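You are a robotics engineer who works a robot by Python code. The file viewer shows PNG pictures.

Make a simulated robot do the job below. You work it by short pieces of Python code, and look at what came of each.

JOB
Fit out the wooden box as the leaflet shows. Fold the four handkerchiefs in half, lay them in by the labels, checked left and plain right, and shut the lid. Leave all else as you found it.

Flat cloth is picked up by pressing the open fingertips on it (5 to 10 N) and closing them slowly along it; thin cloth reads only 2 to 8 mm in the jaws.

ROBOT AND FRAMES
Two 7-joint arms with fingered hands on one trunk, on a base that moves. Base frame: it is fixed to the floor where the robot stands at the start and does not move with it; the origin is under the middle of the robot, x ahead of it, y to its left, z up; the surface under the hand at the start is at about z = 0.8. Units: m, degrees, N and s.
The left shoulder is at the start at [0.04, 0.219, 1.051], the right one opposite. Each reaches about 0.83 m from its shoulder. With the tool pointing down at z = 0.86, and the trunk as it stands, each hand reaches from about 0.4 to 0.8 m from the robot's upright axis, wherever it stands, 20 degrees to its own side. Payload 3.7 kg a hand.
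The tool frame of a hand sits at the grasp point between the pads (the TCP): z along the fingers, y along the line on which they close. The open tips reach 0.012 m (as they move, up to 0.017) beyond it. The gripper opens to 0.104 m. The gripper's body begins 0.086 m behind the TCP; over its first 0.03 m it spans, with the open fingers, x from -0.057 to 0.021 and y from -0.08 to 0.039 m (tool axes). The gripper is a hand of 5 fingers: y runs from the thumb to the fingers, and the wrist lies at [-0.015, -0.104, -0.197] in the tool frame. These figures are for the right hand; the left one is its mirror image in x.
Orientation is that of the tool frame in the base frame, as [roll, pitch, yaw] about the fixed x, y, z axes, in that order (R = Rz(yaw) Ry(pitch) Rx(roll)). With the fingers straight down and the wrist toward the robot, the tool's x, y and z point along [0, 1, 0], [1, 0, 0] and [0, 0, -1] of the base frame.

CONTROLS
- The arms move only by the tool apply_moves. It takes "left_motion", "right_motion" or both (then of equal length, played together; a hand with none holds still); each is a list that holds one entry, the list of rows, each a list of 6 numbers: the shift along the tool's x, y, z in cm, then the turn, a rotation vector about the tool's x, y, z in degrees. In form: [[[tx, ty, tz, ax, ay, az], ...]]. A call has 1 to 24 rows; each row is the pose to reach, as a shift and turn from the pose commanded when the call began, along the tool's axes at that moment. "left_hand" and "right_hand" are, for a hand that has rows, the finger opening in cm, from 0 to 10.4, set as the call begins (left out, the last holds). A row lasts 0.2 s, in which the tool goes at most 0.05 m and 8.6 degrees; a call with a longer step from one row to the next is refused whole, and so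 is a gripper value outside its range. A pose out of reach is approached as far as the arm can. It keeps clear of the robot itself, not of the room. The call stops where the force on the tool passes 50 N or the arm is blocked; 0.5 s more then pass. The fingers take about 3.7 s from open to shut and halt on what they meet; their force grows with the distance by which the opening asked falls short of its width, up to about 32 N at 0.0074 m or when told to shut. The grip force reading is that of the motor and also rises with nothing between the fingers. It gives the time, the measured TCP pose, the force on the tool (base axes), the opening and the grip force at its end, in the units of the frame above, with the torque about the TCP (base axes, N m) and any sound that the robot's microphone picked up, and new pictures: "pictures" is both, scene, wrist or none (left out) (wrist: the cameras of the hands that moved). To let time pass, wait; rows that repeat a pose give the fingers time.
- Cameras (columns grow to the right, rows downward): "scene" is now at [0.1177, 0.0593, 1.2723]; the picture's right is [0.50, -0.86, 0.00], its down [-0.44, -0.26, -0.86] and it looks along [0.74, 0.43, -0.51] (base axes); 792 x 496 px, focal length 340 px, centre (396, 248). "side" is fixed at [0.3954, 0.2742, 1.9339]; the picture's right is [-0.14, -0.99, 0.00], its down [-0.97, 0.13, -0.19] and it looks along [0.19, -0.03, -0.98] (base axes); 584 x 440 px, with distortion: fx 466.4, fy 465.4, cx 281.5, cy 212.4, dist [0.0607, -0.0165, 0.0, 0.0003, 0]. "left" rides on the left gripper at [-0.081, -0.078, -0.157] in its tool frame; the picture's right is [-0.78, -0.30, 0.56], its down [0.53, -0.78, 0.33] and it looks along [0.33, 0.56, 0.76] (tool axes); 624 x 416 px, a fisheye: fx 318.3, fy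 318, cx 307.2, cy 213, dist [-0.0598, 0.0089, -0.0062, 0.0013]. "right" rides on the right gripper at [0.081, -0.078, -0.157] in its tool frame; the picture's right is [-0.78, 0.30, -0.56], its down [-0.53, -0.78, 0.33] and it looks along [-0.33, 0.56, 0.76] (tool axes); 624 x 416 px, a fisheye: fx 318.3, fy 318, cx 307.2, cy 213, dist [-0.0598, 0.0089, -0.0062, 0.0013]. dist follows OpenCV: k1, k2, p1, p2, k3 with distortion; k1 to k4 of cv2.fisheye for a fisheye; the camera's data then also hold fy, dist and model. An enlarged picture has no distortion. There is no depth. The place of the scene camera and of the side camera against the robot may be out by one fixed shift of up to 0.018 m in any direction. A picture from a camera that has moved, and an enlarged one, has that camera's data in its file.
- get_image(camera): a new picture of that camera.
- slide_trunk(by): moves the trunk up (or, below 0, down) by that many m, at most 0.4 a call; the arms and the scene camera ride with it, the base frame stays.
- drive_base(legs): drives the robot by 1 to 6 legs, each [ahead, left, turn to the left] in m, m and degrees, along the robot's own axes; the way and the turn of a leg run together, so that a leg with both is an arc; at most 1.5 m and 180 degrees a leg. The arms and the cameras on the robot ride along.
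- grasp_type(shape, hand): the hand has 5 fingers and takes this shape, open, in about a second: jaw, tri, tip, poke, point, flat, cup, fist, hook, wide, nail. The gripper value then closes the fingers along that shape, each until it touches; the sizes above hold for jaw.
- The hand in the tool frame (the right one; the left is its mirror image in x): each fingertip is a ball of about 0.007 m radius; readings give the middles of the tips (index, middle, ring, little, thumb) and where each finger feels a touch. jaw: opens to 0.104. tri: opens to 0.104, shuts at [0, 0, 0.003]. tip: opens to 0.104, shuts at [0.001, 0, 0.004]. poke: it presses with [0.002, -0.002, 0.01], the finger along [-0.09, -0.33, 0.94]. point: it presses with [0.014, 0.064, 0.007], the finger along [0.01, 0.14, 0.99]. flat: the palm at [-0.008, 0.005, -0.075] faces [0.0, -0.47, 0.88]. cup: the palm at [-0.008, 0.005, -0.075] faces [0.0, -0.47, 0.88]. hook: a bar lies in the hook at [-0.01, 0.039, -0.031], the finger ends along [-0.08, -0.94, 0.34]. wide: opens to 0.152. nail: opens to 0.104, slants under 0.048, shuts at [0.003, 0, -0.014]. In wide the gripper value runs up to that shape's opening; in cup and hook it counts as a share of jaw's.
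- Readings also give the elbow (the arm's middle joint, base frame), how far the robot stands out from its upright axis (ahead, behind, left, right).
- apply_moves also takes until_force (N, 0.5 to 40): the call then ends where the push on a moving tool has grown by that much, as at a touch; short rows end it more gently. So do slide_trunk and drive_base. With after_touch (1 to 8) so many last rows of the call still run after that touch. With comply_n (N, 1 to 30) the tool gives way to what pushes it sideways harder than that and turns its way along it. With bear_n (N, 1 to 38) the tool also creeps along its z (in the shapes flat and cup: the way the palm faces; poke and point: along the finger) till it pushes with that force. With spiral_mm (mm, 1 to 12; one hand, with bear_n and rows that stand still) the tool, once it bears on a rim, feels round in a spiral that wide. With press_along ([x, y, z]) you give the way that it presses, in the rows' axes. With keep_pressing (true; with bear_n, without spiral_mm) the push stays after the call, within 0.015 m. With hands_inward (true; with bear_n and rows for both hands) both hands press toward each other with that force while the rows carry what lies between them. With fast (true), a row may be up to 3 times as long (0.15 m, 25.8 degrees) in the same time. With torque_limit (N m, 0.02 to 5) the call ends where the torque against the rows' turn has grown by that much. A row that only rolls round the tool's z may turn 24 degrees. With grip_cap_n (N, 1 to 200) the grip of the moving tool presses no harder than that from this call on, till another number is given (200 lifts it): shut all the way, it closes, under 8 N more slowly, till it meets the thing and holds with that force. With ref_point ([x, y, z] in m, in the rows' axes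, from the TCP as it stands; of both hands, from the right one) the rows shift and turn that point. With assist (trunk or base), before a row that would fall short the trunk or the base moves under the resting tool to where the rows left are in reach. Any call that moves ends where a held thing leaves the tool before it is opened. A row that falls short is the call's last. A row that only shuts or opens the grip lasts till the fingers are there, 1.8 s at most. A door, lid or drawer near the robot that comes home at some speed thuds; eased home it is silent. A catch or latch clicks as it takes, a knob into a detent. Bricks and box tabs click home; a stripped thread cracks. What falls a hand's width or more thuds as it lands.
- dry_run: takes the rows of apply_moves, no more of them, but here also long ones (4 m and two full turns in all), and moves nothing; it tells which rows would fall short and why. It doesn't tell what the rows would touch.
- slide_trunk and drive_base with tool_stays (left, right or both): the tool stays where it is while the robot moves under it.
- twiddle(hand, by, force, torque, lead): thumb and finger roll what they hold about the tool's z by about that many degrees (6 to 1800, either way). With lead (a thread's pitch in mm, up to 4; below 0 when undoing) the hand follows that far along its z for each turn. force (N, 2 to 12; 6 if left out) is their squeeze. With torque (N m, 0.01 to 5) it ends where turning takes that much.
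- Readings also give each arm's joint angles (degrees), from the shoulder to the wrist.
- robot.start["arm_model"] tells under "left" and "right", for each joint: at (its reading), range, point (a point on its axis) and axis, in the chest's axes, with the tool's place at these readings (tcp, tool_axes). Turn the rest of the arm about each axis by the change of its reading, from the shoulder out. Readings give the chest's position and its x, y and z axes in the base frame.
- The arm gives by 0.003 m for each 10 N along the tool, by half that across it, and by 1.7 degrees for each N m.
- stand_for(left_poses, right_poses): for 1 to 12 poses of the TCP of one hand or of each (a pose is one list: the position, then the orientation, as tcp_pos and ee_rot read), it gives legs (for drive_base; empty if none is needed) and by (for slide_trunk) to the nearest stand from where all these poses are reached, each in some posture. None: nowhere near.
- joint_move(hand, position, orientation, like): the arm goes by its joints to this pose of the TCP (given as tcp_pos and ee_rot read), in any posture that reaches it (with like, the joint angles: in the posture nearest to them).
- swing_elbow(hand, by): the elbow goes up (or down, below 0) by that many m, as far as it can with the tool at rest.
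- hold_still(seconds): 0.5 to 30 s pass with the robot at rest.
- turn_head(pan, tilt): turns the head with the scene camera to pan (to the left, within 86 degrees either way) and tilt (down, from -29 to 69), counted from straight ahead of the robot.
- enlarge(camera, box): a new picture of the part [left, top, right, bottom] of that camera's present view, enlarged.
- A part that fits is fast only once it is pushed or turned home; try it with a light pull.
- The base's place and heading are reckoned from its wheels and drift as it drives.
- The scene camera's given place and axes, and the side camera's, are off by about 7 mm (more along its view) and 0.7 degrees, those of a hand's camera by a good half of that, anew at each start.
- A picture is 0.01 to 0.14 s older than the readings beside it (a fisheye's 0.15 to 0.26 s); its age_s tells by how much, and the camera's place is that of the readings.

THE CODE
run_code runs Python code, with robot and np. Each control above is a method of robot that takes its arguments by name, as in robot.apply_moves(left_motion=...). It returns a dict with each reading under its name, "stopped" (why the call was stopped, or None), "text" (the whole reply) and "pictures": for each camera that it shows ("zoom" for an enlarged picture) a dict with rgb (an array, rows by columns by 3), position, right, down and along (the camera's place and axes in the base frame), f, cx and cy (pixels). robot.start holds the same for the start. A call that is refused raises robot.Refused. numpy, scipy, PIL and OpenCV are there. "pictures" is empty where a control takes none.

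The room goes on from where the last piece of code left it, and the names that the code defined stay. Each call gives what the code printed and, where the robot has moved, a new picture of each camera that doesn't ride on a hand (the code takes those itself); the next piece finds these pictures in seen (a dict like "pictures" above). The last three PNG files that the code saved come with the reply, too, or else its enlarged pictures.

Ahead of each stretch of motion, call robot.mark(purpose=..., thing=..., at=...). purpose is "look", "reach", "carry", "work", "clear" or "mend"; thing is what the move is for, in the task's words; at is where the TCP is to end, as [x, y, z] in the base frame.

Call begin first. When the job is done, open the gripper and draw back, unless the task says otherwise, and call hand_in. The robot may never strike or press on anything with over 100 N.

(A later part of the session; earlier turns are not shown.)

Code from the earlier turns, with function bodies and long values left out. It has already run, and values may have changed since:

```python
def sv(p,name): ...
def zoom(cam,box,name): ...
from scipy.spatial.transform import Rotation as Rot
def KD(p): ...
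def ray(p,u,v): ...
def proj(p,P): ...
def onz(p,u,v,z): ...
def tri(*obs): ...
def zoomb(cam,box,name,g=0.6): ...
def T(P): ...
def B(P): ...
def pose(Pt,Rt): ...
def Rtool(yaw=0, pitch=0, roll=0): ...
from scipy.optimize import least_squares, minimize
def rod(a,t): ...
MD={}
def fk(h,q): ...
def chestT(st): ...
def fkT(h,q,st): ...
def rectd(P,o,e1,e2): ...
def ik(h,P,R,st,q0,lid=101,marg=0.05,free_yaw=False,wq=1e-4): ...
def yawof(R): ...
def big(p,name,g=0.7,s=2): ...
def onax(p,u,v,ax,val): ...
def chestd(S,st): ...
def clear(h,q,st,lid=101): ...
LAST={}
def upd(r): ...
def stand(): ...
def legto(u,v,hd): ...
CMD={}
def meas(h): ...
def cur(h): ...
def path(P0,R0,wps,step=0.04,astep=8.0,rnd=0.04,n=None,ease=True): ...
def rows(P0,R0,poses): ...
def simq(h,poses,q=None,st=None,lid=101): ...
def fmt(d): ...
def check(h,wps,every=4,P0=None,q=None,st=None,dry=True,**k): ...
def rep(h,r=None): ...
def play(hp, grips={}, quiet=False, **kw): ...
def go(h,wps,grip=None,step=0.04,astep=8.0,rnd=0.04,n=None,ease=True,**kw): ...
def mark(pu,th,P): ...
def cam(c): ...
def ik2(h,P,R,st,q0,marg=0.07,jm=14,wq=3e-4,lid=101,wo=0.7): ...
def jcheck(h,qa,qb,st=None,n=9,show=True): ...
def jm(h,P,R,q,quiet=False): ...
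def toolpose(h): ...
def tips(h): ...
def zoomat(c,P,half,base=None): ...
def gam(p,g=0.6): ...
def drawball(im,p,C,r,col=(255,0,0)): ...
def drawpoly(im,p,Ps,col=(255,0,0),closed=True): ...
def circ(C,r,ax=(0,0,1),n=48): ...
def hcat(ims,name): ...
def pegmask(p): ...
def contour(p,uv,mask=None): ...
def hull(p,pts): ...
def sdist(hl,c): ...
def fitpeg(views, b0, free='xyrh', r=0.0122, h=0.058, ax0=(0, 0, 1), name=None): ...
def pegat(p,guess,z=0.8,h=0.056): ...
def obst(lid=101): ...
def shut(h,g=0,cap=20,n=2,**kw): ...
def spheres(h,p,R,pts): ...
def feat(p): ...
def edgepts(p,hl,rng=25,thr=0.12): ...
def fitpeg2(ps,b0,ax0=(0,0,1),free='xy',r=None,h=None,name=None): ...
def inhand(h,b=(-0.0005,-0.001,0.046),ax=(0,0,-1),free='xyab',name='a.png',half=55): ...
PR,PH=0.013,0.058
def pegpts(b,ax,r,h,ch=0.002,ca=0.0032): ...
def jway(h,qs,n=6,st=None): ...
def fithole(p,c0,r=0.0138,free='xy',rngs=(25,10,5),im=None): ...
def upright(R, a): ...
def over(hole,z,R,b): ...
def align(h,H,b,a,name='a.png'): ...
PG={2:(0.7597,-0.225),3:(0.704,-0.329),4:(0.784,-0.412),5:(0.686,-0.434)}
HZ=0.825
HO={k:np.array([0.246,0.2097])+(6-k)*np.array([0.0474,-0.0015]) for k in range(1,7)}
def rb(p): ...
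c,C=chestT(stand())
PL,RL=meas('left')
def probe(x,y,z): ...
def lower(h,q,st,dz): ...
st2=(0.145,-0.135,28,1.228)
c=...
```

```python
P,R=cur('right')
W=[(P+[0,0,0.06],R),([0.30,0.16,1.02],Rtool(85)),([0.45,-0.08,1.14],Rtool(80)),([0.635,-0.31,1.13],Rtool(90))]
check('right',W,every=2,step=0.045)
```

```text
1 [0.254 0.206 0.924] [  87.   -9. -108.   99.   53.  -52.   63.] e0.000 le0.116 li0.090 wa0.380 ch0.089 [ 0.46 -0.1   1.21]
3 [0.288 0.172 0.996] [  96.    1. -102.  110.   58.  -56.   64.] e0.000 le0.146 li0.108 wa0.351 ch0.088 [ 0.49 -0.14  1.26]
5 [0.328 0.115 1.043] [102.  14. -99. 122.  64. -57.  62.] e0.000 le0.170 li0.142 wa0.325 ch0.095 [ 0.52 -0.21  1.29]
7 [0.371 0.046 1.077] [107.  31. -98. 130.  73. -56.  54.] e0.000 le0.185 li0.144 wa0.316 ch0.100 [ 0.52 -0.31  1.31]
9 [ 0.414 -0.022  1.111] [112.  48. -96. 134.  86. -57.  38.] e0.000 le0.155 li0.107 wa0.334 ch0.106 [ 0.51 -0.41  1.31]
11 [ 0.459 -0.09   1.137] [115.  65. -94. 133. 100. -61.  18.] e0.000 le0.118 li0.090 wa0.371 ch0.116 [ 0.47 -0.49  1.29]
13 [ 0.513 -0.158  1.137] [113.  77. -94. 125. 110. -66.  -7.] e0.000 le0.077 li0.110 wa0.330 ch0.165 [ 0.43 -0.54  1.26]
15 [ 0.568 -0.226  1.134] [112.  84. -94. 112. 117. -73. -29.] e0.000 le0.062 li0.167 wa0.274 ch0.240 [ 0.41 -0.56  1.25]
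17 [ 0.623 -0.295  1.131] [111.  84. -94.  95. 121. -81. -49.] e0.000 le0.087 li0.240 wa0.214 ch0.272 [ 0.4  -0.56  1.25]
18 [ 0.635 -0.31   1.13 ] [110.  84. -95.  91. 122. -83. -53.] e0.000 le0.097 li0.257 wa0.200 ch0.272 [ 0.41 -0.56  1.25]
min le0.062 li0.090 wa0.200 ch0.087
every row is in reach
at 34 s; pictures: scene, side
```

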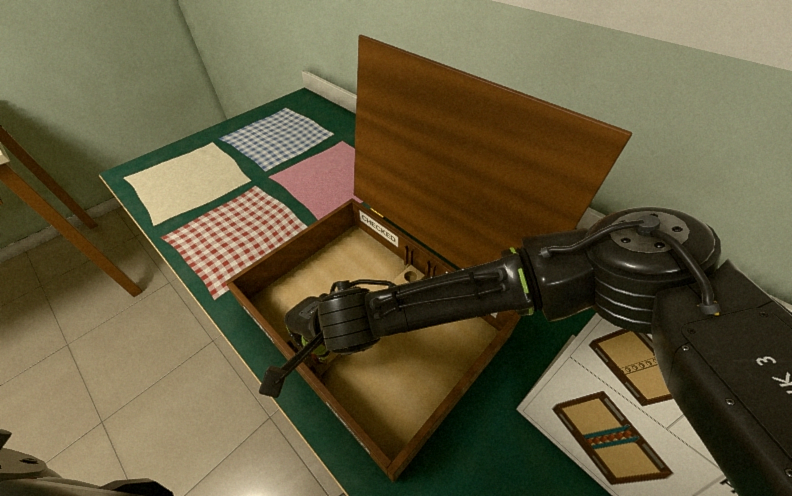

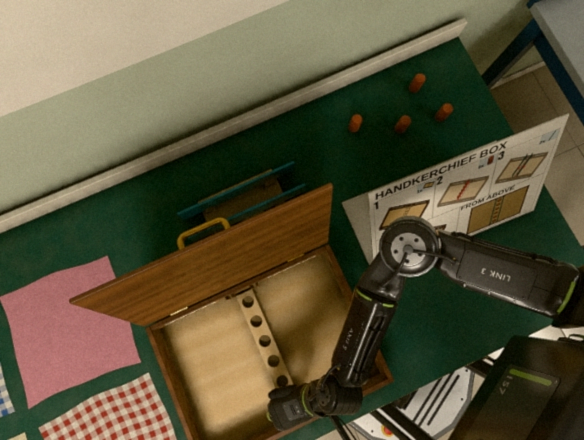

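```python
def simq(h,poses,q=None,st=None,lid=101,drift=1.8):
    q=np.array(LAST[h+'_joint angles']) if q is None else q; st=st or stand(); m=MD[h]; out=[]
    mid=m['rng'].mean(1); half=(m['rng'][:,1]-m['rng'][:,0])/2
    for P,R in poses:
        for it in range(12):
            p,Rq,pts=fkT(h,q,st); e=np.r_[P-p,Rot.from_matrix(R@Rq.T).as_rotvec()*0.3]
            if np.linalg.norm(e)<3e-4 and it>1: break
            J=np.zeros((6,7))
            for i in range(7):
                d=np.zeros(7);d[i]=0.1;p2,R2,_=fkT(h,q+d,st); J[:,i]=np.r_[p2-p,Rot.from_matrix(R2@Rq.T).as_rotvec()*0.3]/np.radians(0.1)
            W=np.diag(np.clip(np.minimum(q-m['rng'][:,0],m['rng'][:,1]-q)/15,0.02,1))
            dq=np.degrees(W@J.T@np.linalg.solve(J@W@J.T+1e-5*np.eye(6),e))
            if it==0:
                n=np.linalg.svd(J)[2][-1]; dq=dq-drift*n*np.clip((n@((q-mid)/half**2))*300,-1,1)
            q=np.clip(q+dq,m['rng'][:,0]+1,m['rng'][:,1]-1)
        out.append((q.copy(),np.linalg.norm(e),clear(h,q,st,lid),pts[3]))
    return out
check('right',W,every=6,step=0.045,dry=False)
mark('clear','peg',P+[0,0,0.06])
r=shut('right',4.2,200,1,quiet=True); print(LAST['right_width'],LAST['time_s'])
mark('reach','peg',[0.704,-0.329,0.845])
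r=go('right',W,step=0.045)
leg=legto(0.145,-0.145,27.5); print(leg)
r=upd(robot.drive_base(legs=[leg])); CMD.clear(); rep('right',r); print(stand())
R8=cam('right'); big(R8,'a.png')
```

```text
5 [0.328 0.115 1.043] [ 95.  15. -93. 122.  63. -64.  58.] e0.000 le0.136 li0.134 wa0.319 ch0.095 [ 0.52 -0.22  1.26]
11 [ 0.459 -0.09   1.137] [100.  64. -77. 133.  97. -68.  19.] e0.000 le0.118 li0.090 wa0.360 ch0.116 [ 0.48 -0.48  1.26]
17 [ 0.623 -0.295  1.131] [ 86.  84. -68.  95. 119. -84. -47.] e0.000 le0.087 li0.240 wa0.214 ch0.272 [ 0.41 -0.56  1.23]
18 [ 0.635 -0.31   1.13 ] [ 85.  83. -66.  91. 119. -86. -51.] e0.000 le0.097 li0.257 wa0.200 ch0.272 [ 0.41 -0.56  1.23]
min le0.062 li0.090 wa0.200 ch0.087
0.042 35.9
right P [ 0.6347 -0.3108  1.1304] yaw 89.8 z [ 0.002 -0.003 -1.   ] F [-0.1  0.1 -0.1] w 0.042 g 0.1 q [ 74.  83. -54.  91. 118. -87. -50.] el [ 0.412 -0.556  1.228] le0.097 li0.259 wa0.200 ch0.271 cz 1.232
   > right joints allow a turn about the tool's z of: [120.0, -50.0]
[0.05405399486885727, -0.042387213673911024, 0.0]
right P [ 0.7047 -0.3236  1.1285] yaw 89.7 z [-0.002 -0.003 -1.   ] F [ 0.2  0.  -0.2] w 0.042 g 0.1 q [ 74.  83. -54.  91. 118. -87. -50.] el [ 0.478 -0.568  1.228] le0.113 li0.294 wa0.130 ch0.271 cz 1.232
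(np.float64(0.15066219933960137), np.float64(-0.14191202095014438), np.float64(27.55056599481985), np.float64(1.2316))
at 43 s; pictures: scene, side, a.png
```

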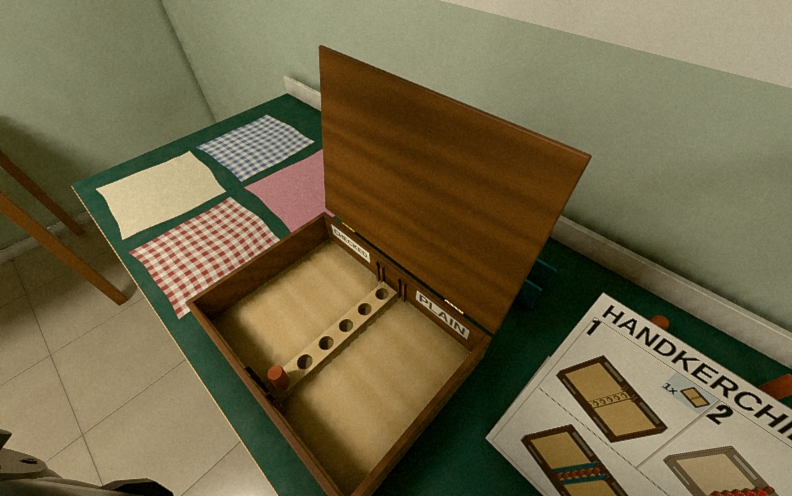

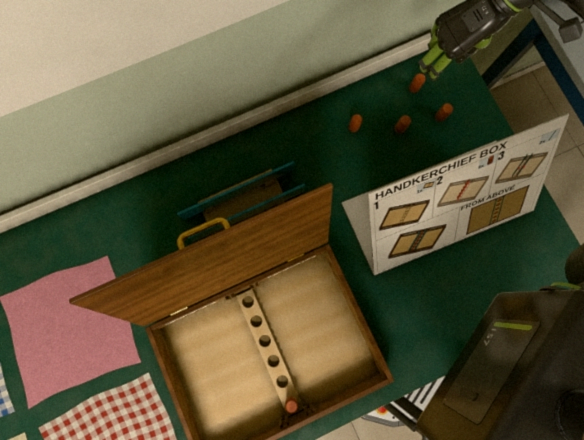

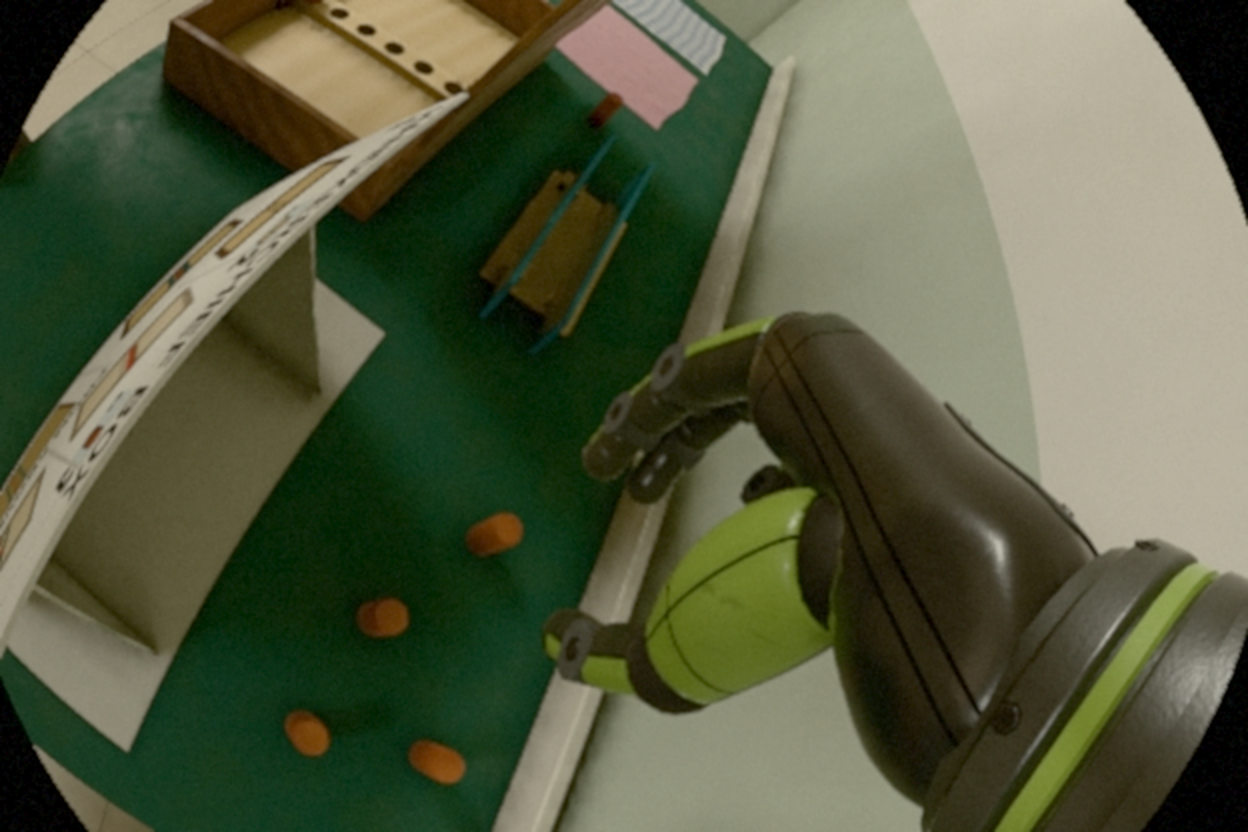

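```python
def findpeg(h,g,half=32,name=None,base=None):
    z=zoomat(h,B([g[0],g[1],0.83]),half,base); b=pegat(z,g,h=PH); f=fitpeg2([z],b,name=name); return np.array([f['x'],f['y']]),f['med']
for k in PG:
    p,m=findpeg('right',PG[k],base=R8); print(k,PG[k],p,m); PG[k]=p
print('leaf TL',T(onz(R8,234,47,1.067)),T(onz(seen['scene'],603,293,1.067)),'base corners',T(onz(R8,192.5,167,0.802)),T(onz(R8,64,376,0.802)))
check('right',[([*PG[3],0.845],Rtool(100))],every=2)
st=stand()
for z in (0.93,0.845):
    q,e,c,el=ik2('right',[*PG[3],z],Rtool(100),st,np.array([100,76,-132,80,148,-50,-105.])); print(q.round(0),round(e,4),fmt(c),el.round(2))
    if z>0.9: jcheck('right',np.array(LAST['right_joint angles']),q,n=5); qd=q
```

```text
2 (0.7597, -0.225) [ 0.7601 -0.2258] 0.6347
3 (0.704, -0.329) [ 0.7065 -0.3279] 0.6126
4 (0.784, -0.412) [ 0.7853 -0.4109] 0.3728
5 (0.686, -0.434) [ 0.6892 -0.432 ] 0.6824
leaf TL [ 0.5657 -0.1102  1.067 ] [ 0.5716 -0.1033  1.067 ] base corners [ 0.6005 -0.108   0.802 ] [ 0.5731 -0.5254  0.802 ]
1 [ 0.705 -0.324  1.072] [ 65.  85. -56.  93. 119. -79. -57.] e0.000 le0.112 li0.297 wa0.127 ch0.273 [ 0.47 -0.58  1.22]
3 [ 0.706 -0.326  1.002] [ 56.  84. -59.  92. 120. -71. -67.] e0.000 le0.092 li0.303 wa0.122 ch0.272 [ 0.48 -0.58  1.21]
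5 [ 0.706 -0.327  0.931] [ 48.  81. -61.  87. 121. -65. -76.] e0.000 le0.058 li0.311 wa0.117 ch0.269 [ 0.48 -0.57  1.19]
7 [ 0.706 -0.328  0.861] [ 42.  75. -61.  80. 121. -61. -86.] e0.000 le0.021 li0.318 wa0.112 ch0.262 [ 0.49 -0.55  1.16]
8 [ 0.706 -0.328  0.845] [ 40.  73. -61.  77. 121. -61. -88.] e0.000 le0.012 li0.320 wa0.111 ch0.260 [ 0.5  -0.55  1.15]
min le0.012 li0.294 wa0.111 ch0.260
every row is in reach
[ 109.   78. -133.   85.  137.  -58.  -88.] 0.0 le0.072 li0.311 wa0.111 ch0.267 [ 0.5  -0.55  1.24]
   [ 0.706 -0.326  1.13 ] z [-0. -0. -1.] yaw 90 le0.113 li0.294 wa0.130 ch0.271
   [ 0.709 -0.306  1.081] z [-0.02  0.03 -1.  ] yaw 95 le0.111 li0.283 wa0.112 ch0.270
   [ 0.71  -0.297  1.03 ] z [-0.03  0.04 -1.  ] yaw 98 le0.112 li0.281 wa0.104 ch0.269
   [ 0.709 -0.304  0.979] z [-0.03  0.04 -1.  ] yaw 100 le0.095 li0.290 wa0.104 ch0.268
   [ 0.707 -0.328  0.93 ] z [-0.  0. -1.] yaw 100 le0.072 li0.311 wa0.111 ch0.267
min le0.072 li0.281 wa0.104 ch0.267
[  93.   71. -134.   77.  151.  -49. -103.] 0.0 le0.063 li0.320 wa0.111 ch0.259 [ 0.53 -0.53  1.22]
at 43 s; pictures: scene, side, 156_zoom.png, 157_zoom.png, 158_zoom.png
```

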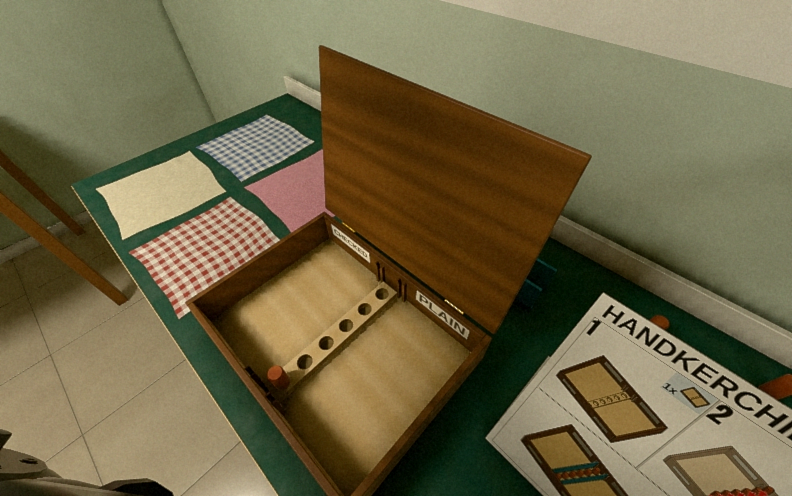

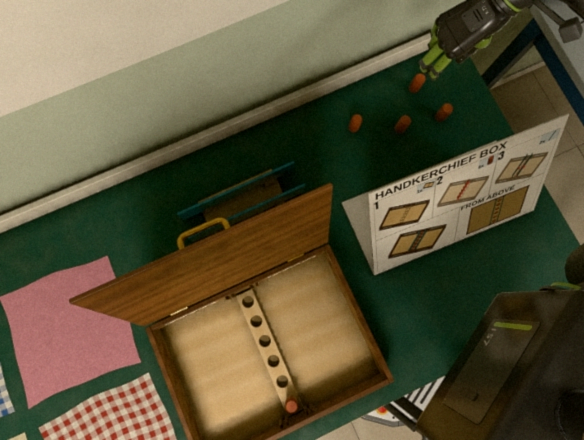

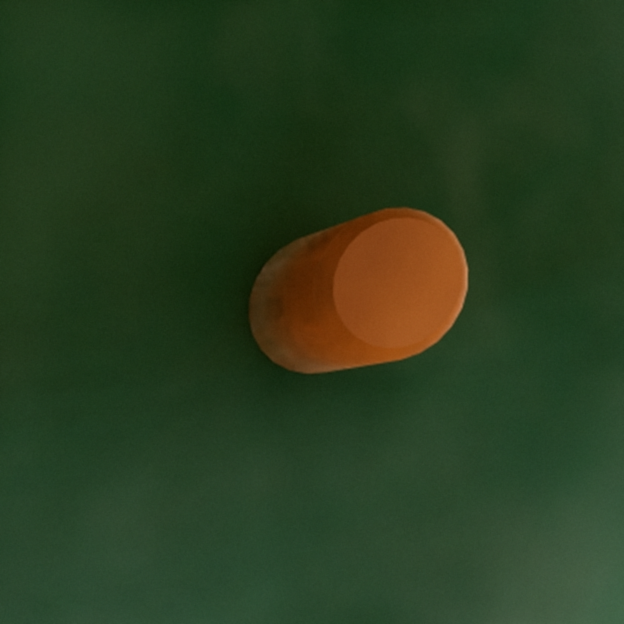

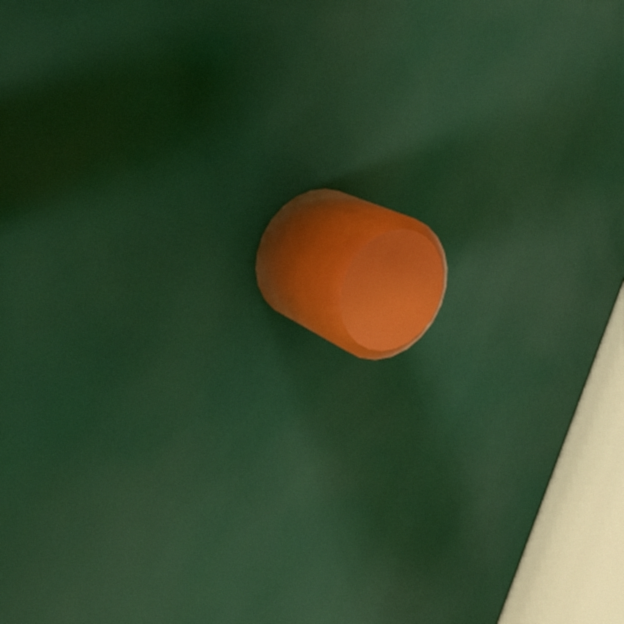

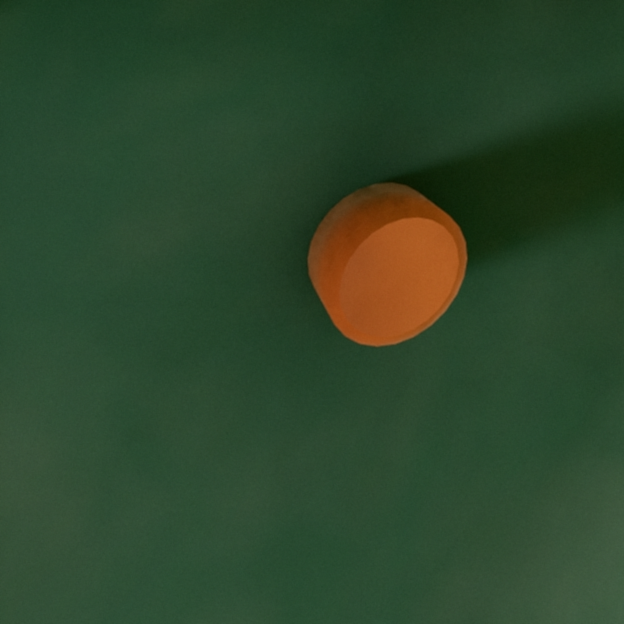

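```python
GO=np.array([0.0005,-0.0022,0])
def pickpeg(h,g,R,z=0.845,off=GO,cap=18):
    p,m=findpeg(h,g,half=45); print('peg',p,m)
    assert np.linalg.norm(p-g)<0.008 and m<1.5
    P=np.array([p[0],p[1],z])-R@off
    go(h,[(P,R)],step=0.022,grip=4.0)
    shut(h,0,cap,1)
    Pm,Rm=meas(h); b=Rm.T@(np.array([p[0],p[1],0.8])-Pm); a=Rm.T@np.array([0,0,1.])
    return inhand(h,b=b,ax=a)
R=Rtool(100); P=np.array([*PG[3],0.91])-R@GO
q,e,c,el=ik2('right',P,R,st,qd)
r=jm('right',P,R,q)
bb,aa=pickpeg('right',PG[3],R)
```

```text
right P [ 0.707  -0.325   0.9104] yaw 100.0 z [ 0.003  0.002 -1.   ] F [0.  0.1 0. ] w 0.042 g 0.0 q [ 101.   77. -127.   83.  139.  -56.  -91.] el [ 0.503 -0.546  1.237] le0.071 li0.313 wa0.110 ch0.265 cz 1.232
peg [ 0.7057 -0.3281] 0.7956
right P [ 0.7056 -0.3257  0.8448] yaw 100.0 z [ 0.001  0.002 -1.   ] F [ 0.   0.  -0.1] w 0.0406 g 0.1 q [  82.   73. -116.   77.  142.  -52.  -98.] el [ 0.516 -0.531  1.206] le0.049 li0.318 wa0.111 ch0.260 cz 1.230
   > right joints allow a turn about the tool's z of: [40.0, -110.0]
right P [ 0.7058 -0.3257  0.8448] yaw 100.0 z [-0.  0. -1.] F [ 0.1  0.1 -0.1] w 0.0185 g 18.4 q [  82.   73. -116.   76.  142.  -52.  -98.] el [ 0.517 -0.531  1.206] le0.049 li0.319 wa0.111 ch0.260 cz 1.230
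   > left_mean force: [-0.22, -0.08, -0.4]
   > right_mean force: [0.0, 0.03, 0.07]
   > right_touch: [[0.007, 0.0099, 0.0037], [-0.0086, 0.0123, 0.0029], -, -, [-0.0004, -0.0119, 0.0028]]
   > right joints allow a turn about the tool's z of: [40.0, -110.0]
in hand: bottom [ 0.0012 -0.0023  0.0448] axis [-0.016 -0.004 -1.   ] at pads [ 0.0005 -0.0025  0.0035] med 0.8243
at 48 s; pictures: scene, side, a.png
```

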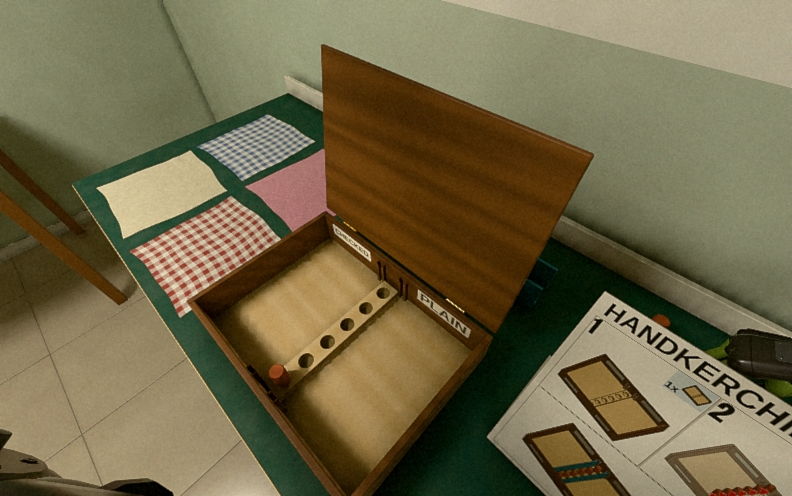

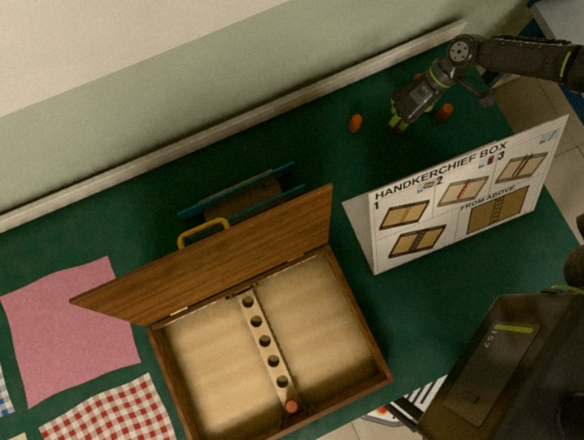

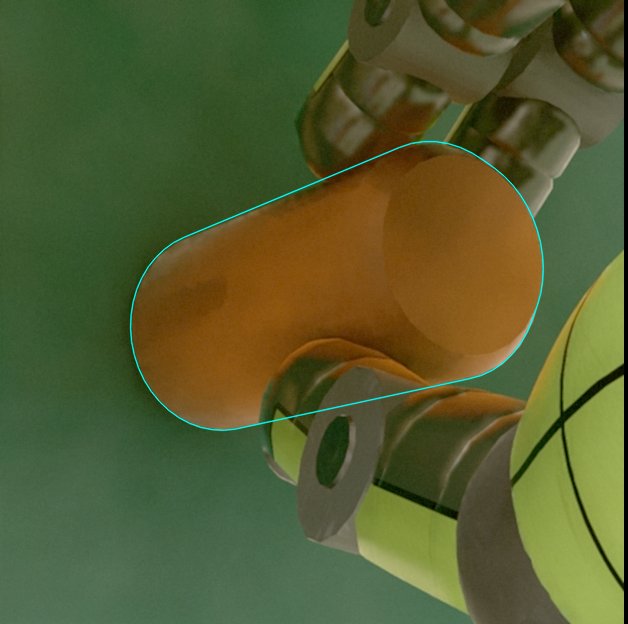

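```python
EXTRA={'right':(([0,0,0.035],0.016),)}
def carryW(k,R,zf=0.885):
    P,R0=cur('right'); H=HO[k]
    return [(P+[0,0,0.10],R0),([min(P[0],0.70),P[1]+0.01,1.12],Rtool(92)),([0.57,-0.22,1.17],Rtool(85)),([0.45,-0.05,1.13],Rtool(82)),([H[0]+0.015,0.16,1.01],Rtool(86)),(over(H,zf,R,bb),R)]
Ri=upright(Rtool(89),aa); W=carryW(5,Ri)
check('right',W,every=2,step=0.047)
```

```text
1 [ 0.706 -0.326  0.92 ] [  91.   79. -113.   84.  133.  -60.  -86.] e0.000 le0.069 li0.310 wa0.112 ch0.267 [ 0.5  -0.55  1.22]
3 [ 0.704 -0.322  1.013] [ 101.   84. -106.   90.  126.  -70.  -71.] e0.000 le0.109 li0.298 wa0.119 ch0.272 [ 0.48 -0.57  1.23]
5 [ 0.696 -0.314  1.103] [108.  84. -97.  93. 123. -80. -56.] e0.000 le0.130 li0.281 wa0.134 ch0.272 [ 0.47 -0.57  1.24]
7 [ 0.638 -0.27   1.144] [111.  86. -90. 109. 120. -78. -35.] e0.000 le0.079 li0.219 wa0.199 ch0.258 [ 0.46 -0.58  1.24]
9 [ 0.569 -0.214  1.165] [112.  83. -85. 125. 116. -75. -12.] e0.000 le0.048 li0.156 wa0.274 ch0.166 [ 0.47 -0.57  1.25]
11 [ 0.514 -0.141  1.151] [110.  72. -83. 135. 106. -67.  11.] e0.000 le0.052 li0.095 wa0.322 ch0.098 [ 0.52 -0.53  1.27]
13 [ 0.461 -0.066  1.133] [109.  53. -84. 139.  92. -64.  37.] e0.000 le0.096 li0.075 wa0.271 ch0.075 [ 0.57 -0.44  1.3 ]
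15 [0.413 0.006 1.098] [104.  33. -88. 137.  76. -65.  56.] e0.000 le0.154 li0.106 wa0.245 ch0.065 [ 0.59 -0.33  1.3 ]
17 [0.365 0.076 1.058] [ 98.  14. -91. 128.  64. -67.  65.] e0.000 le0.141 li0.117 wa0.254 ch0.056 [ 0.59 -0.23  1.28]
19 [0.319 0.145 1.017] [ 92.  -2. -95. 115.  56. -67.  67.] e0.000 le0.114 li0.076 wa0.289 ch0.049 [ 0.55 -0.15  1.24]
21 [0.297 0.2   0.947] [  83.  -11. -101.  100.   49.  -62.   62.] e0.000 le0.071 li0.051 wa0.324 ch0.077 [ 0.52 -0.11  1.19]
22 [0.294 0.211 0.93 ] [  80.  -13. -102.   96.   47.  -61.   60.] e0.000 le0.061 li0.050 wa0.332 ch0.085 [ 0.51 -0.1   1.17]
min le0.045 li0.050 wa0.111 ch0.049
every row is in reach
at 48 s; pictures: scene, side
```

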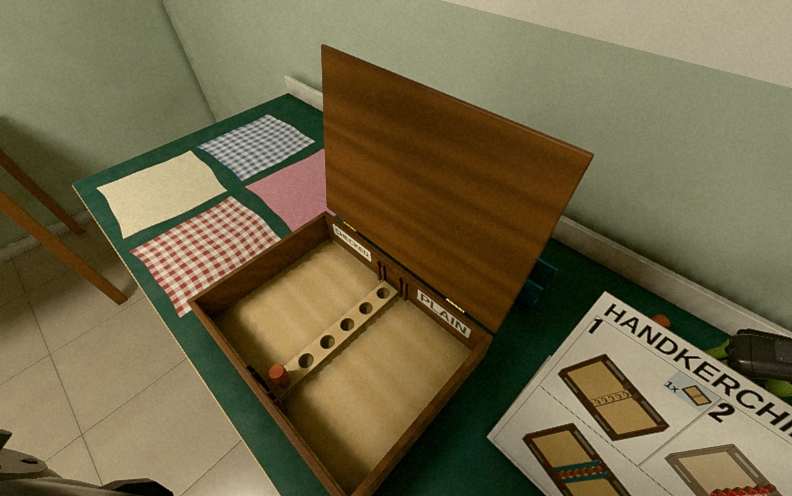

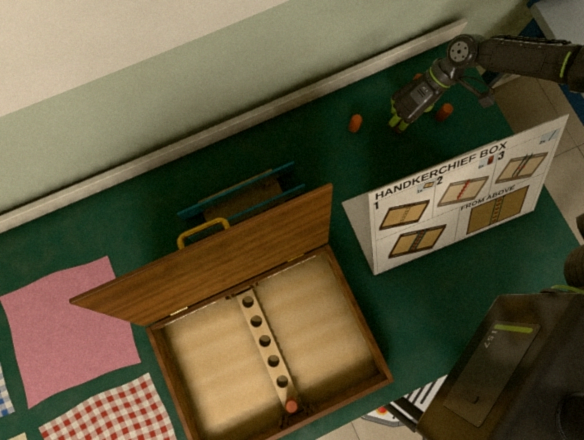

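```python
def planhover(k,R,b,zf=0.885,q0=np.array([104,-17,-126,98,50,-36,88.])):
    P=over(HO[k],zf,R,b); q,e,c,el=ik2('right',P,R,stand(),q0,jm=6); print('hover',q.round(0),round(e,4),fmt(c),el.round(2)); return P,q
Ph,qh=planhover(5,Ri,bb)
W1=W[:4]; qa=check('right',W1,every=30,step=0.047); jcheck('right',qa,qh,n=6)
```

```text
hover [  98.  -19. -115.   96.   54.  -45.   76.] 0.0 le0.155 li0.069 wa0.353 ch0.085 [ 0.49 -0.08  1.27]
14 [ 0.45 -0.05  1.13] [108.  48. -84. 139.  89. -65.  42.] e0.000 le0.110 li0.079 wa0.262 ch0.073 [ 0.58 -0.42  1.3 ]
min le0.045 li0.075 wa0.111 ch0.073
every row is in reach
   [ 0.45 -0.05  1.13] z [-0. -0. -1.] yaw 82 le0.110 li0.079 wa0.262 ch0.073
   [0.44  0.015 1.104] z [-0.05 -0.01 -1.  ] yaw 82 le0.147 li0.077 wa0.247 ch0.102
   [0.419 0.076 1.066] z [-0.07 -0.03 -1.  ] yaw 82 le0.161 li0.090 wa0.250 ch0.116
   [0.388 0.129 1.02 ] z [-0.06 -0.04 -1.  ] yaw 82 le0.156 li0.080 wa0.269 ch0.112
   [0.346 0.174 0.973] z [-0.03 -0.04 -1.  ] yaw 85 le0.153 li0.074 wa0.304 ch0.095
   [0.294 0.211 0.93 ] z [ 0.02 -0.   -1.  ] yaw 89 le0.155 li0.069 wa0.353 ch0.085
min le0.110 li0.069 wa0.247 ch0.073
at 48 s; pictures: scene, side
```

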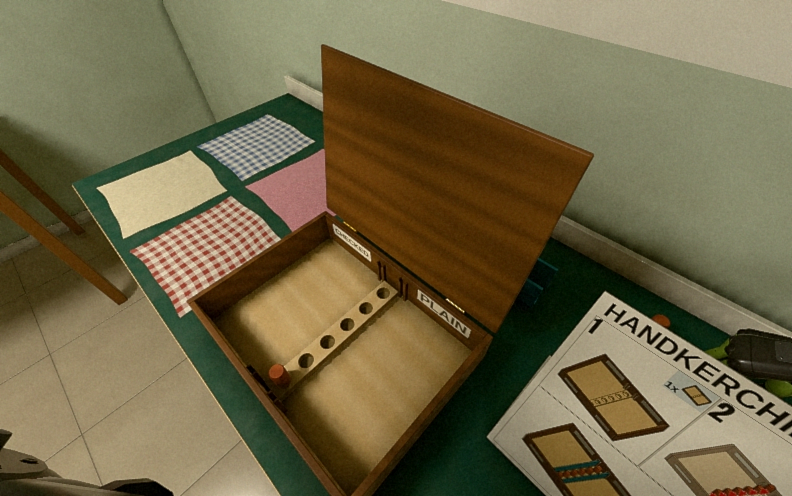

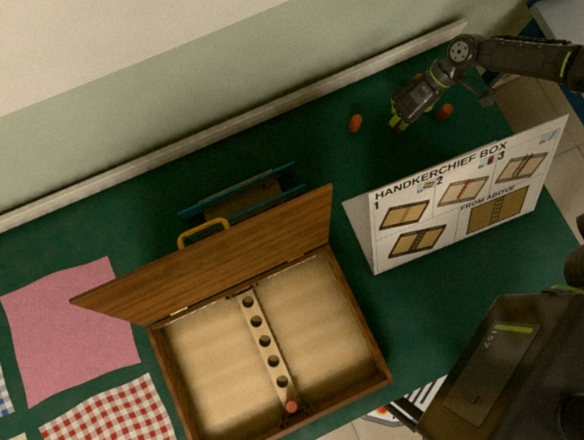

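```python
mark('carry','peg',[*HO[5],0.857])
r=go('right',W1,step=0.047)
jcheck('right',np.array(LAST['right_joint angles']),qh,n=6,show=False)
r=jm('right',Ph,Ri,qh)
def seehole(h,k,name='b.png'):
    z=zoomat(h,B([*HO[k],HZ]),30); im=gam(z,0.7); f=fithole(z,[*HO[k],HZ],r=0.0136,free='xy',im=im,rngs=(35,12,5)); hcat([im],name); print('hole',k,HO[k],f); return np.array([f['x'],f['y']])
Hm=seehole('right',5); bb,aa=inhand('right',b=bb,ax=aa)
```

```text
right P [ 0.4501 -0.0492  1.1301] yaw 82.1 z [-0.002 -0.001 -1.   ] F [ 0.2  0.1 -0.1] w 0.0178 g 17.9 q [121.  49. -98. 139.  92. -55.  41.] el [ 0.558 -0.429  1.346] le0.110 li0.079 wa0.281 ch0.073 cz 1.232
   > right_touch: [[0.0058, 0.0116, 0.0039], [-0.0082, 0.0116, 0.0031], -, -, [-0.0009, -0.0123, 0.0039]]
   > right joints allow a turn about the tool's z of: [170.0, -210.0]
min le0.110 li0.066 wa0.260 ch0.073
right P [0.293  0.2098 0.9294] yaw 88.9 z [ 0.014 -0.002 -1.   ] F [ 0.2 -0.1  0. ] w 0.0175 g 17.9 q [ 73. -11. -96.  98.  43. -66.  55.] el [ 0.505 -0.111  1.137] le0.031 li0.054 wa0.334 ch0.081 cz 1.231
   > right_touch: [[0.0069, 0.0103, 0.0049], [-0.0079, 0.0119, 0.0032], -, -, [-0.0011, -0.012, 0.0027]]
hole 5 [0.2934 0.2082] {'x': 0.2919, 'y': 0.2086, 'z': 0.825, 'r': 0.0136, 'med': 0.144, 'n': 74.0}
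in hand: bottom [-0.0008 -0.0025  0.0448] axis [ 0.014  0.008 -1.   ] at pads [-0.0002 -0.0022  0.0035] med 0.7944
at 56 s; pictures: scene, side, b.png, a.png
```

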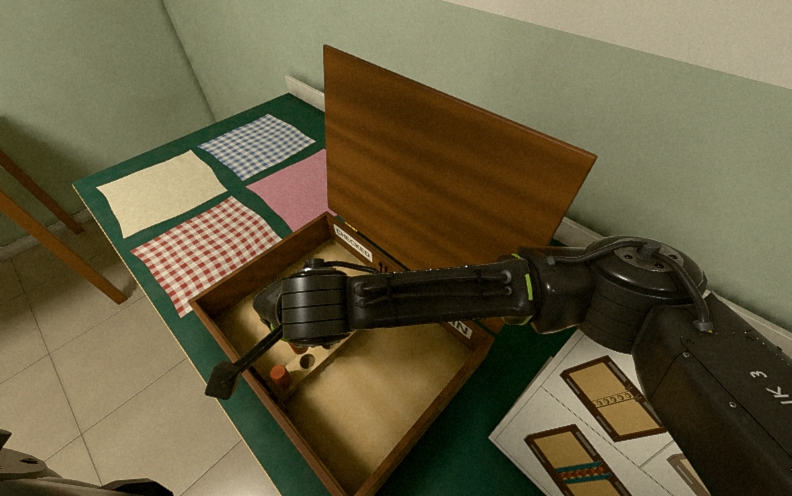

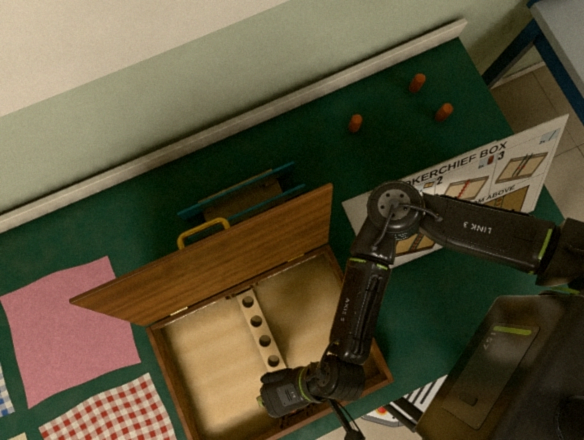

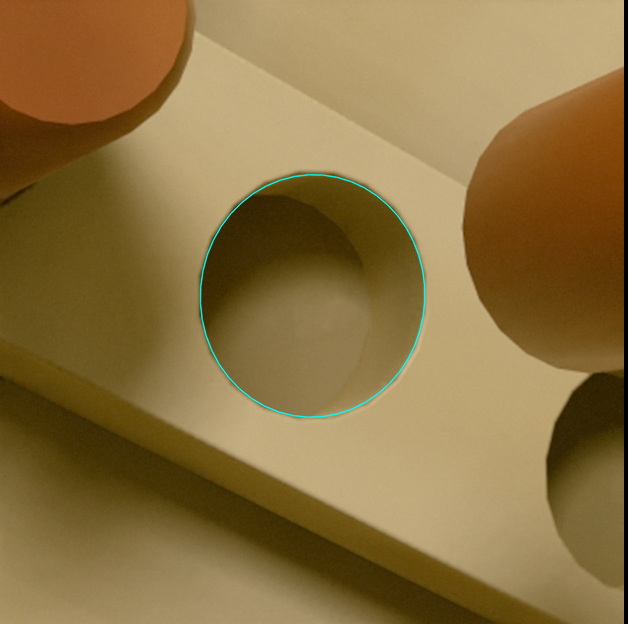

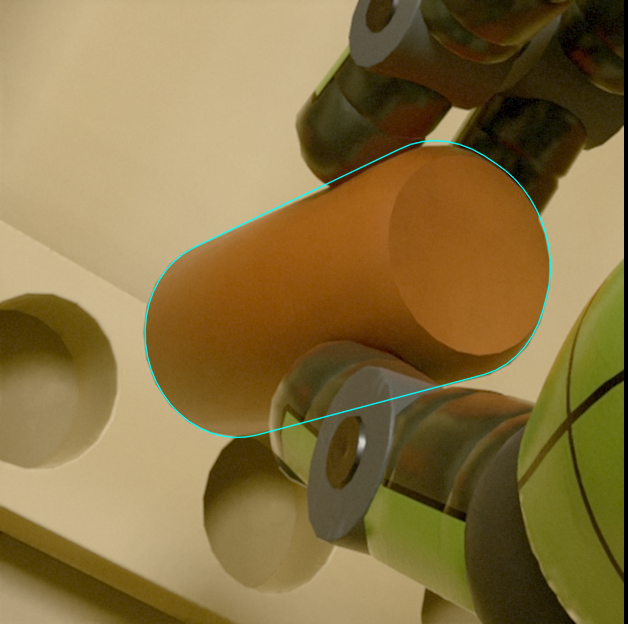

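```python
r=upd(robot.swing_elbow(hand='right',by=0.14)); rep('right',r)
Hm=seehole('right',5); bb,aa=inhand('right',b=bb,ax=aa)
```

```text
right P [0.2927 0.2103 0.9296] yaw 88.8 z [ 0.014 -0.002 -1.   ] F [0.1 0.2 0. ] w 0.0168 g 18.1 q [ 101.  -20. -117.   98.   53.  -43.   80.] el [ 0.482 -0.074  1.28 ] le0.170 li0.078 wa0.358 ch0.081 cz 1.232
   > right_touch: [[0.006, 0.0119, 0.0037], [-0.0075, 0.0118, 0.0022], -, -, [-0.0003, -0.0124, 0.0036]]
hole 5 [0.2934 0.2082] {'x': 0.2927, 'y': 0.2092, 'z': 0.825, 'r': 0.0136, 'med': 0.1086, 'n': 74.0}
in hand: bottom [-0.0015 -0.0022  0.0448] axis [ 0.032 -0.014 -0.999] at pads [-0.0002 -0.0028  0.0035] med 0.8073
at 57 s; pictures: scene, side, b.png, a.png
```

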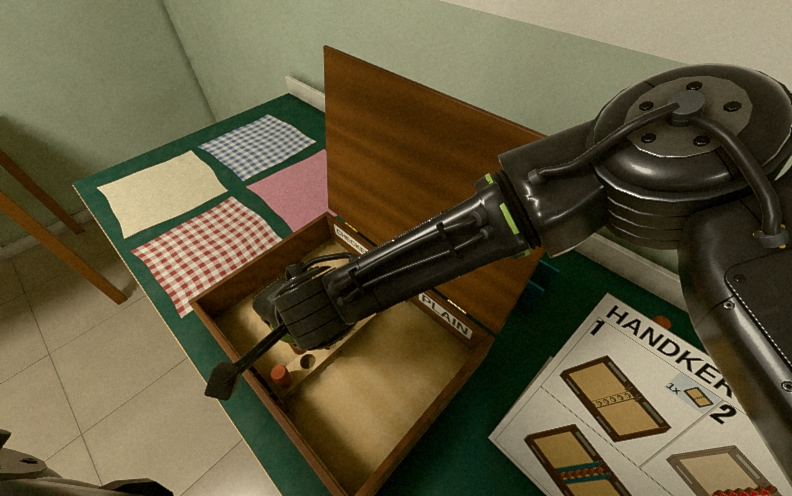

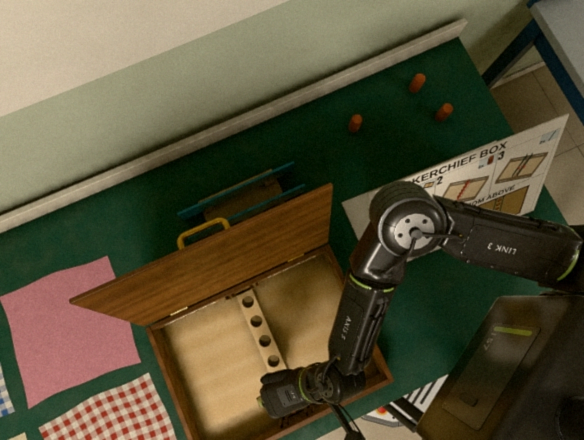

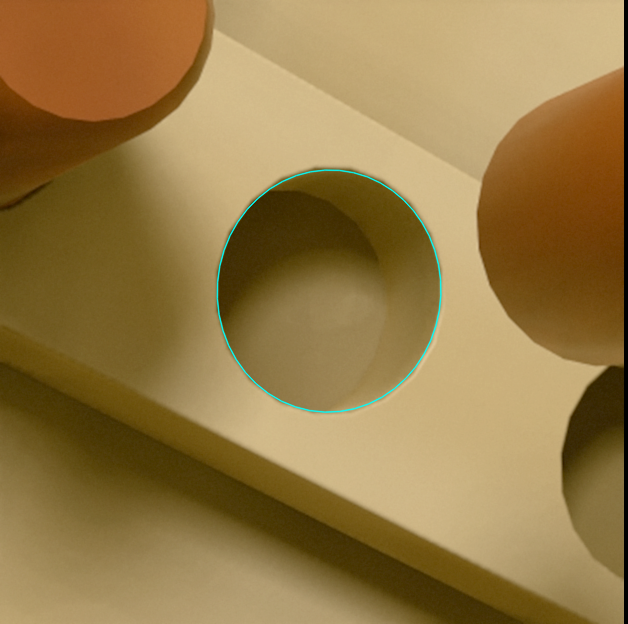

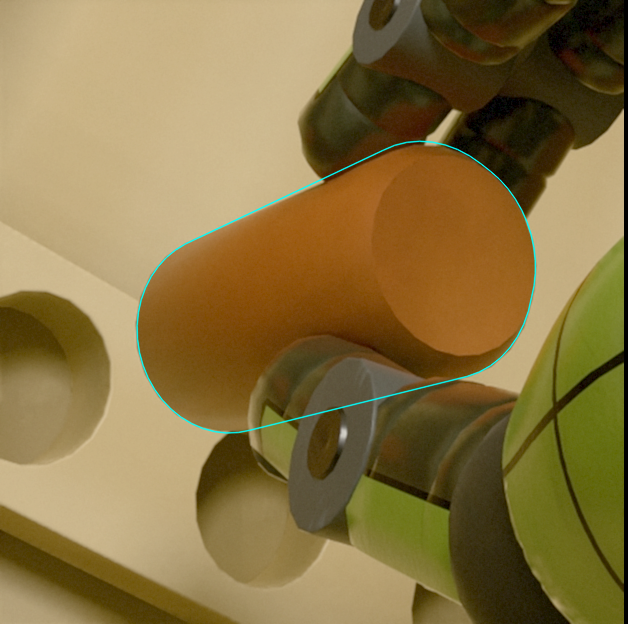

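```python
def insert(h,Hm,R,b,corr=(-0.0002,-0.0005)):
    Ht=Hm+np.array(corr)
    go(h,[(over(Ht,0.85,R,b),R),(over(Ht,0.831,R,b),R)],step=0.025,rnd=0.008,quiet=True)
    r=go(h,[(over(Ht,0.805,R,b),R)],step=0.0045,ease=False,rnd=0,until_force=7)
    Pm,Rm=meas(h); ft=Pm+Rm@b; print('foot',ft.round(4))
    z=zoomat(h,B([*Hm,0.835]),50); hcat([gam(z)],'a.png'); return ft
Ri=upright(Rtool(89),aa*[0.7,0.7,1])
ft=insert('right',Hm,Ri,bb)
```

```text
right P [0.2916 0.2121 0.8566] yaw 88.9 z [-0.023 -0.008 -1.   ] F [-0.   0.2  1.5] w 0.0168 g 18.2 q [  75.  -14. -111.   90.   41.  -51.   64.] el [ 0.499 -0.101  1.145] le0.041 li0.052 wa0.341 ch0.092 cz 1.232
   > right_touch: [[0.0059, 0.0102, 0.0038], [-0.0079, 0.0115, 0.0036], -, -, [-0.0016, -0.0134, 0.0024]]
   > right joints allow a turn about the tool's z of: [40.0, -30.0]
   > stopped in row 6 (right hand): the force on the tool changed by as much as was asked; the commanded pose now lies on the row's line, as far along as the tool got
foot [0.292  0.2095 0.8118]
at 61 s; pictures: scene, side, a.png
```

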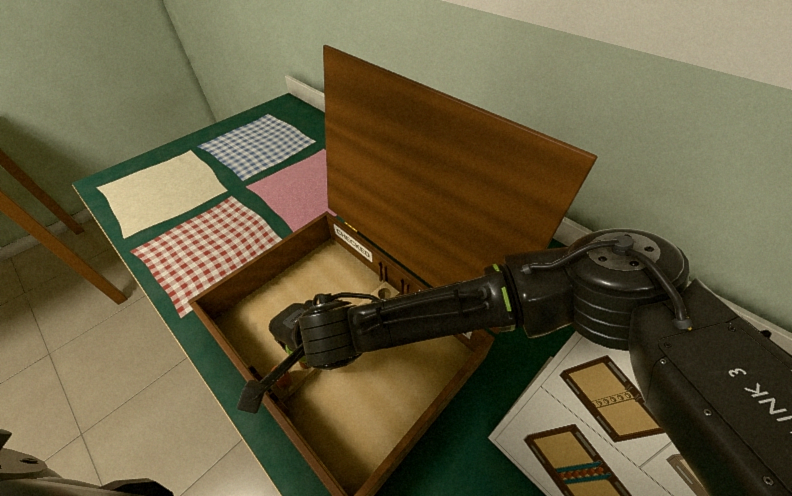

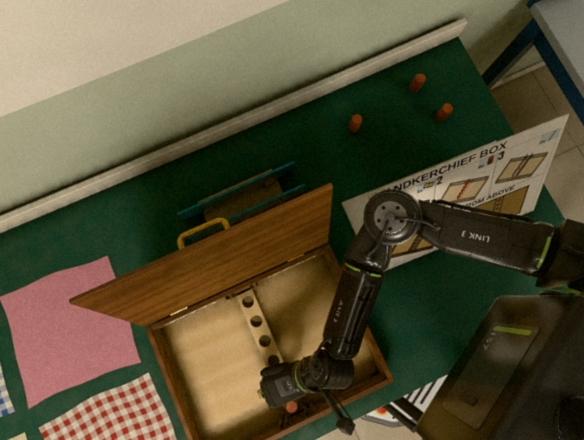

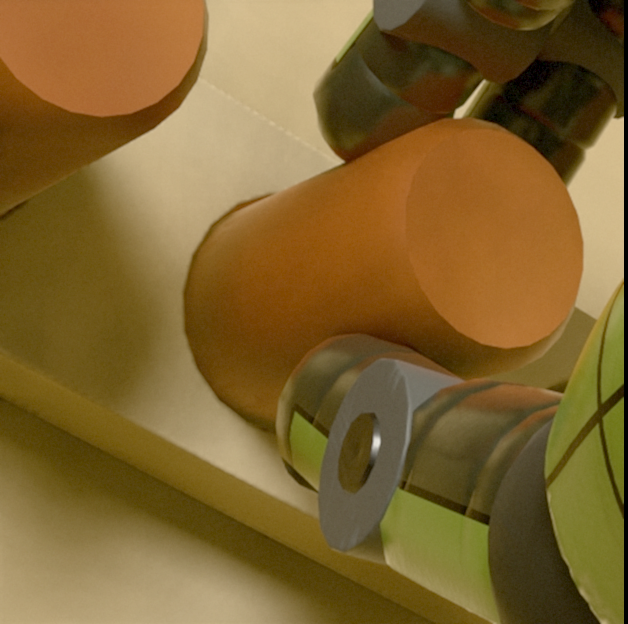

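```python
HO={k:np.array([0.2920,0.2092])+(5-k)*np.array([0.0476,-0.0015]) for k in range(1,7)}
EXTRA={}
def backW(g,R):
    P,R0=cur('right')
    return [(P+[0,0,0.065],R0),([P[0]+0.02,0.15,1.03],Rtool(82)),([0.46,-0.08,1.14],Rtool(80)),([0.58,(g[1]-0.1)/2-0.03,1.145],Rtool(88)),([g[0],g[1],1.10],R)]
Rp=Rtool(108); W=backW(PG[5],Rtool(100))
qa=check('right',W,every=4,step=0.047)
P=np.array([*PG[5],0.91])-Rp@GO
qd,e,c,el=ik2('right',P,Rp,st,np.array([100,80,-132,75,148,-65,-115.])); print(qd.round(0),round(e,4),fmt(c),el.round(2)); jcheck('right',qa,qd,n=5)
check('right',[(P-[0,0,0.065],Rp)],P0=(P,Rp),q=lower('right',qd,st,0.008),step=0.022)
```

```text
3 [0.308 0.163 1.006] [ 87.  -5. -94. 112.  52. -71.  67.] e0.000 le0.089 li0.062 wa0.301 ch0.053 [ 0.54 -0.13  1.21]
7 [0.389 0.029 1.088] [ 93.  24. -80. 136.  68. -77.  61.] e0.000 le0.121 li0.127 wa0.242 ch0.055 [ 0.6  -0.28  1.25]
11 [ 0.48  -0.117  1.141] [ 92.  65. -64. 141.  97. -73.  26.] e0.000 le0.102 li0.092 wa0.294 ch0.069 [ 0.55 -0.49  1.25]
15 [ 0.569 -0.276  1.144] [ 80.  97. -57. 124. 122. -76. -29.] e0.000 le0.073 li0.216 wa0.271 ch0.202 [ 0.41 -0.6   1.25]
19 [ 0.677 -0.417  1.105] [ 72.  94. -60.  86. 126. -93. -74.] e0.000 le0.121 li0.366 wa0.143 ch0.275 [ 0.43 -0.6   1.24]
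20 [ 0.689 -0.432  1.1  ] [ 70.  91. -59.  80. 125. -96. -78.] e0.000 le0.131 li0.366 wa0.128 ch0.275 [ 0.44 -0.59  1.24]
min le0.048 li0.050 wa0.128 ch0.044
every row is in reach
[ 105.   85. -131.   75.  138.  -71. -108.] 0.0 le0.073 li0.365 wa0.115 ch0.273 [ 0.47 -0.58  1.23]
   [ 0.689 -0.432  1.1  ] z [-0.  0. -1.] yaw 100 le0.131 li0.366 wa0.128 ch0.275
   [ 0.694 -0.418  1.05 ] z [-0.01  0.03 -1.  ] yaw 103 le0.122 li0.366 wa0.115 ch0.275
   [ 0.695 -0.41   1.001] z [-0.02  0.05 -1.  ] yaw 105 le0.103 li0.366 wa0.110 ch0.274
   [ 0.691 -0.412  0.954] z [-0.02  0.04 -1.  ] yaw 107 le0.082 li0.366 wa0.112 ch0.274
   [ 0.684 -0.425  0.91 ] z [-0.  0. -1.] yaw 108 le0.067 li0.366 wa0.120 ch0.273
min le0.067 li0.366 wa0.110 ch0.273
3 [ 0.689 -0.43   0.845] [  73.   79. -109.   66.  143.  -67. -117.] e0.000 le0.040 li0.366 wa0.115 ch0.267 [ 0.49 -0.55  1.2 ]
min le0.040 li0.366 wa0.115 ch0.267
at 61 s; pictures: scene, side
```

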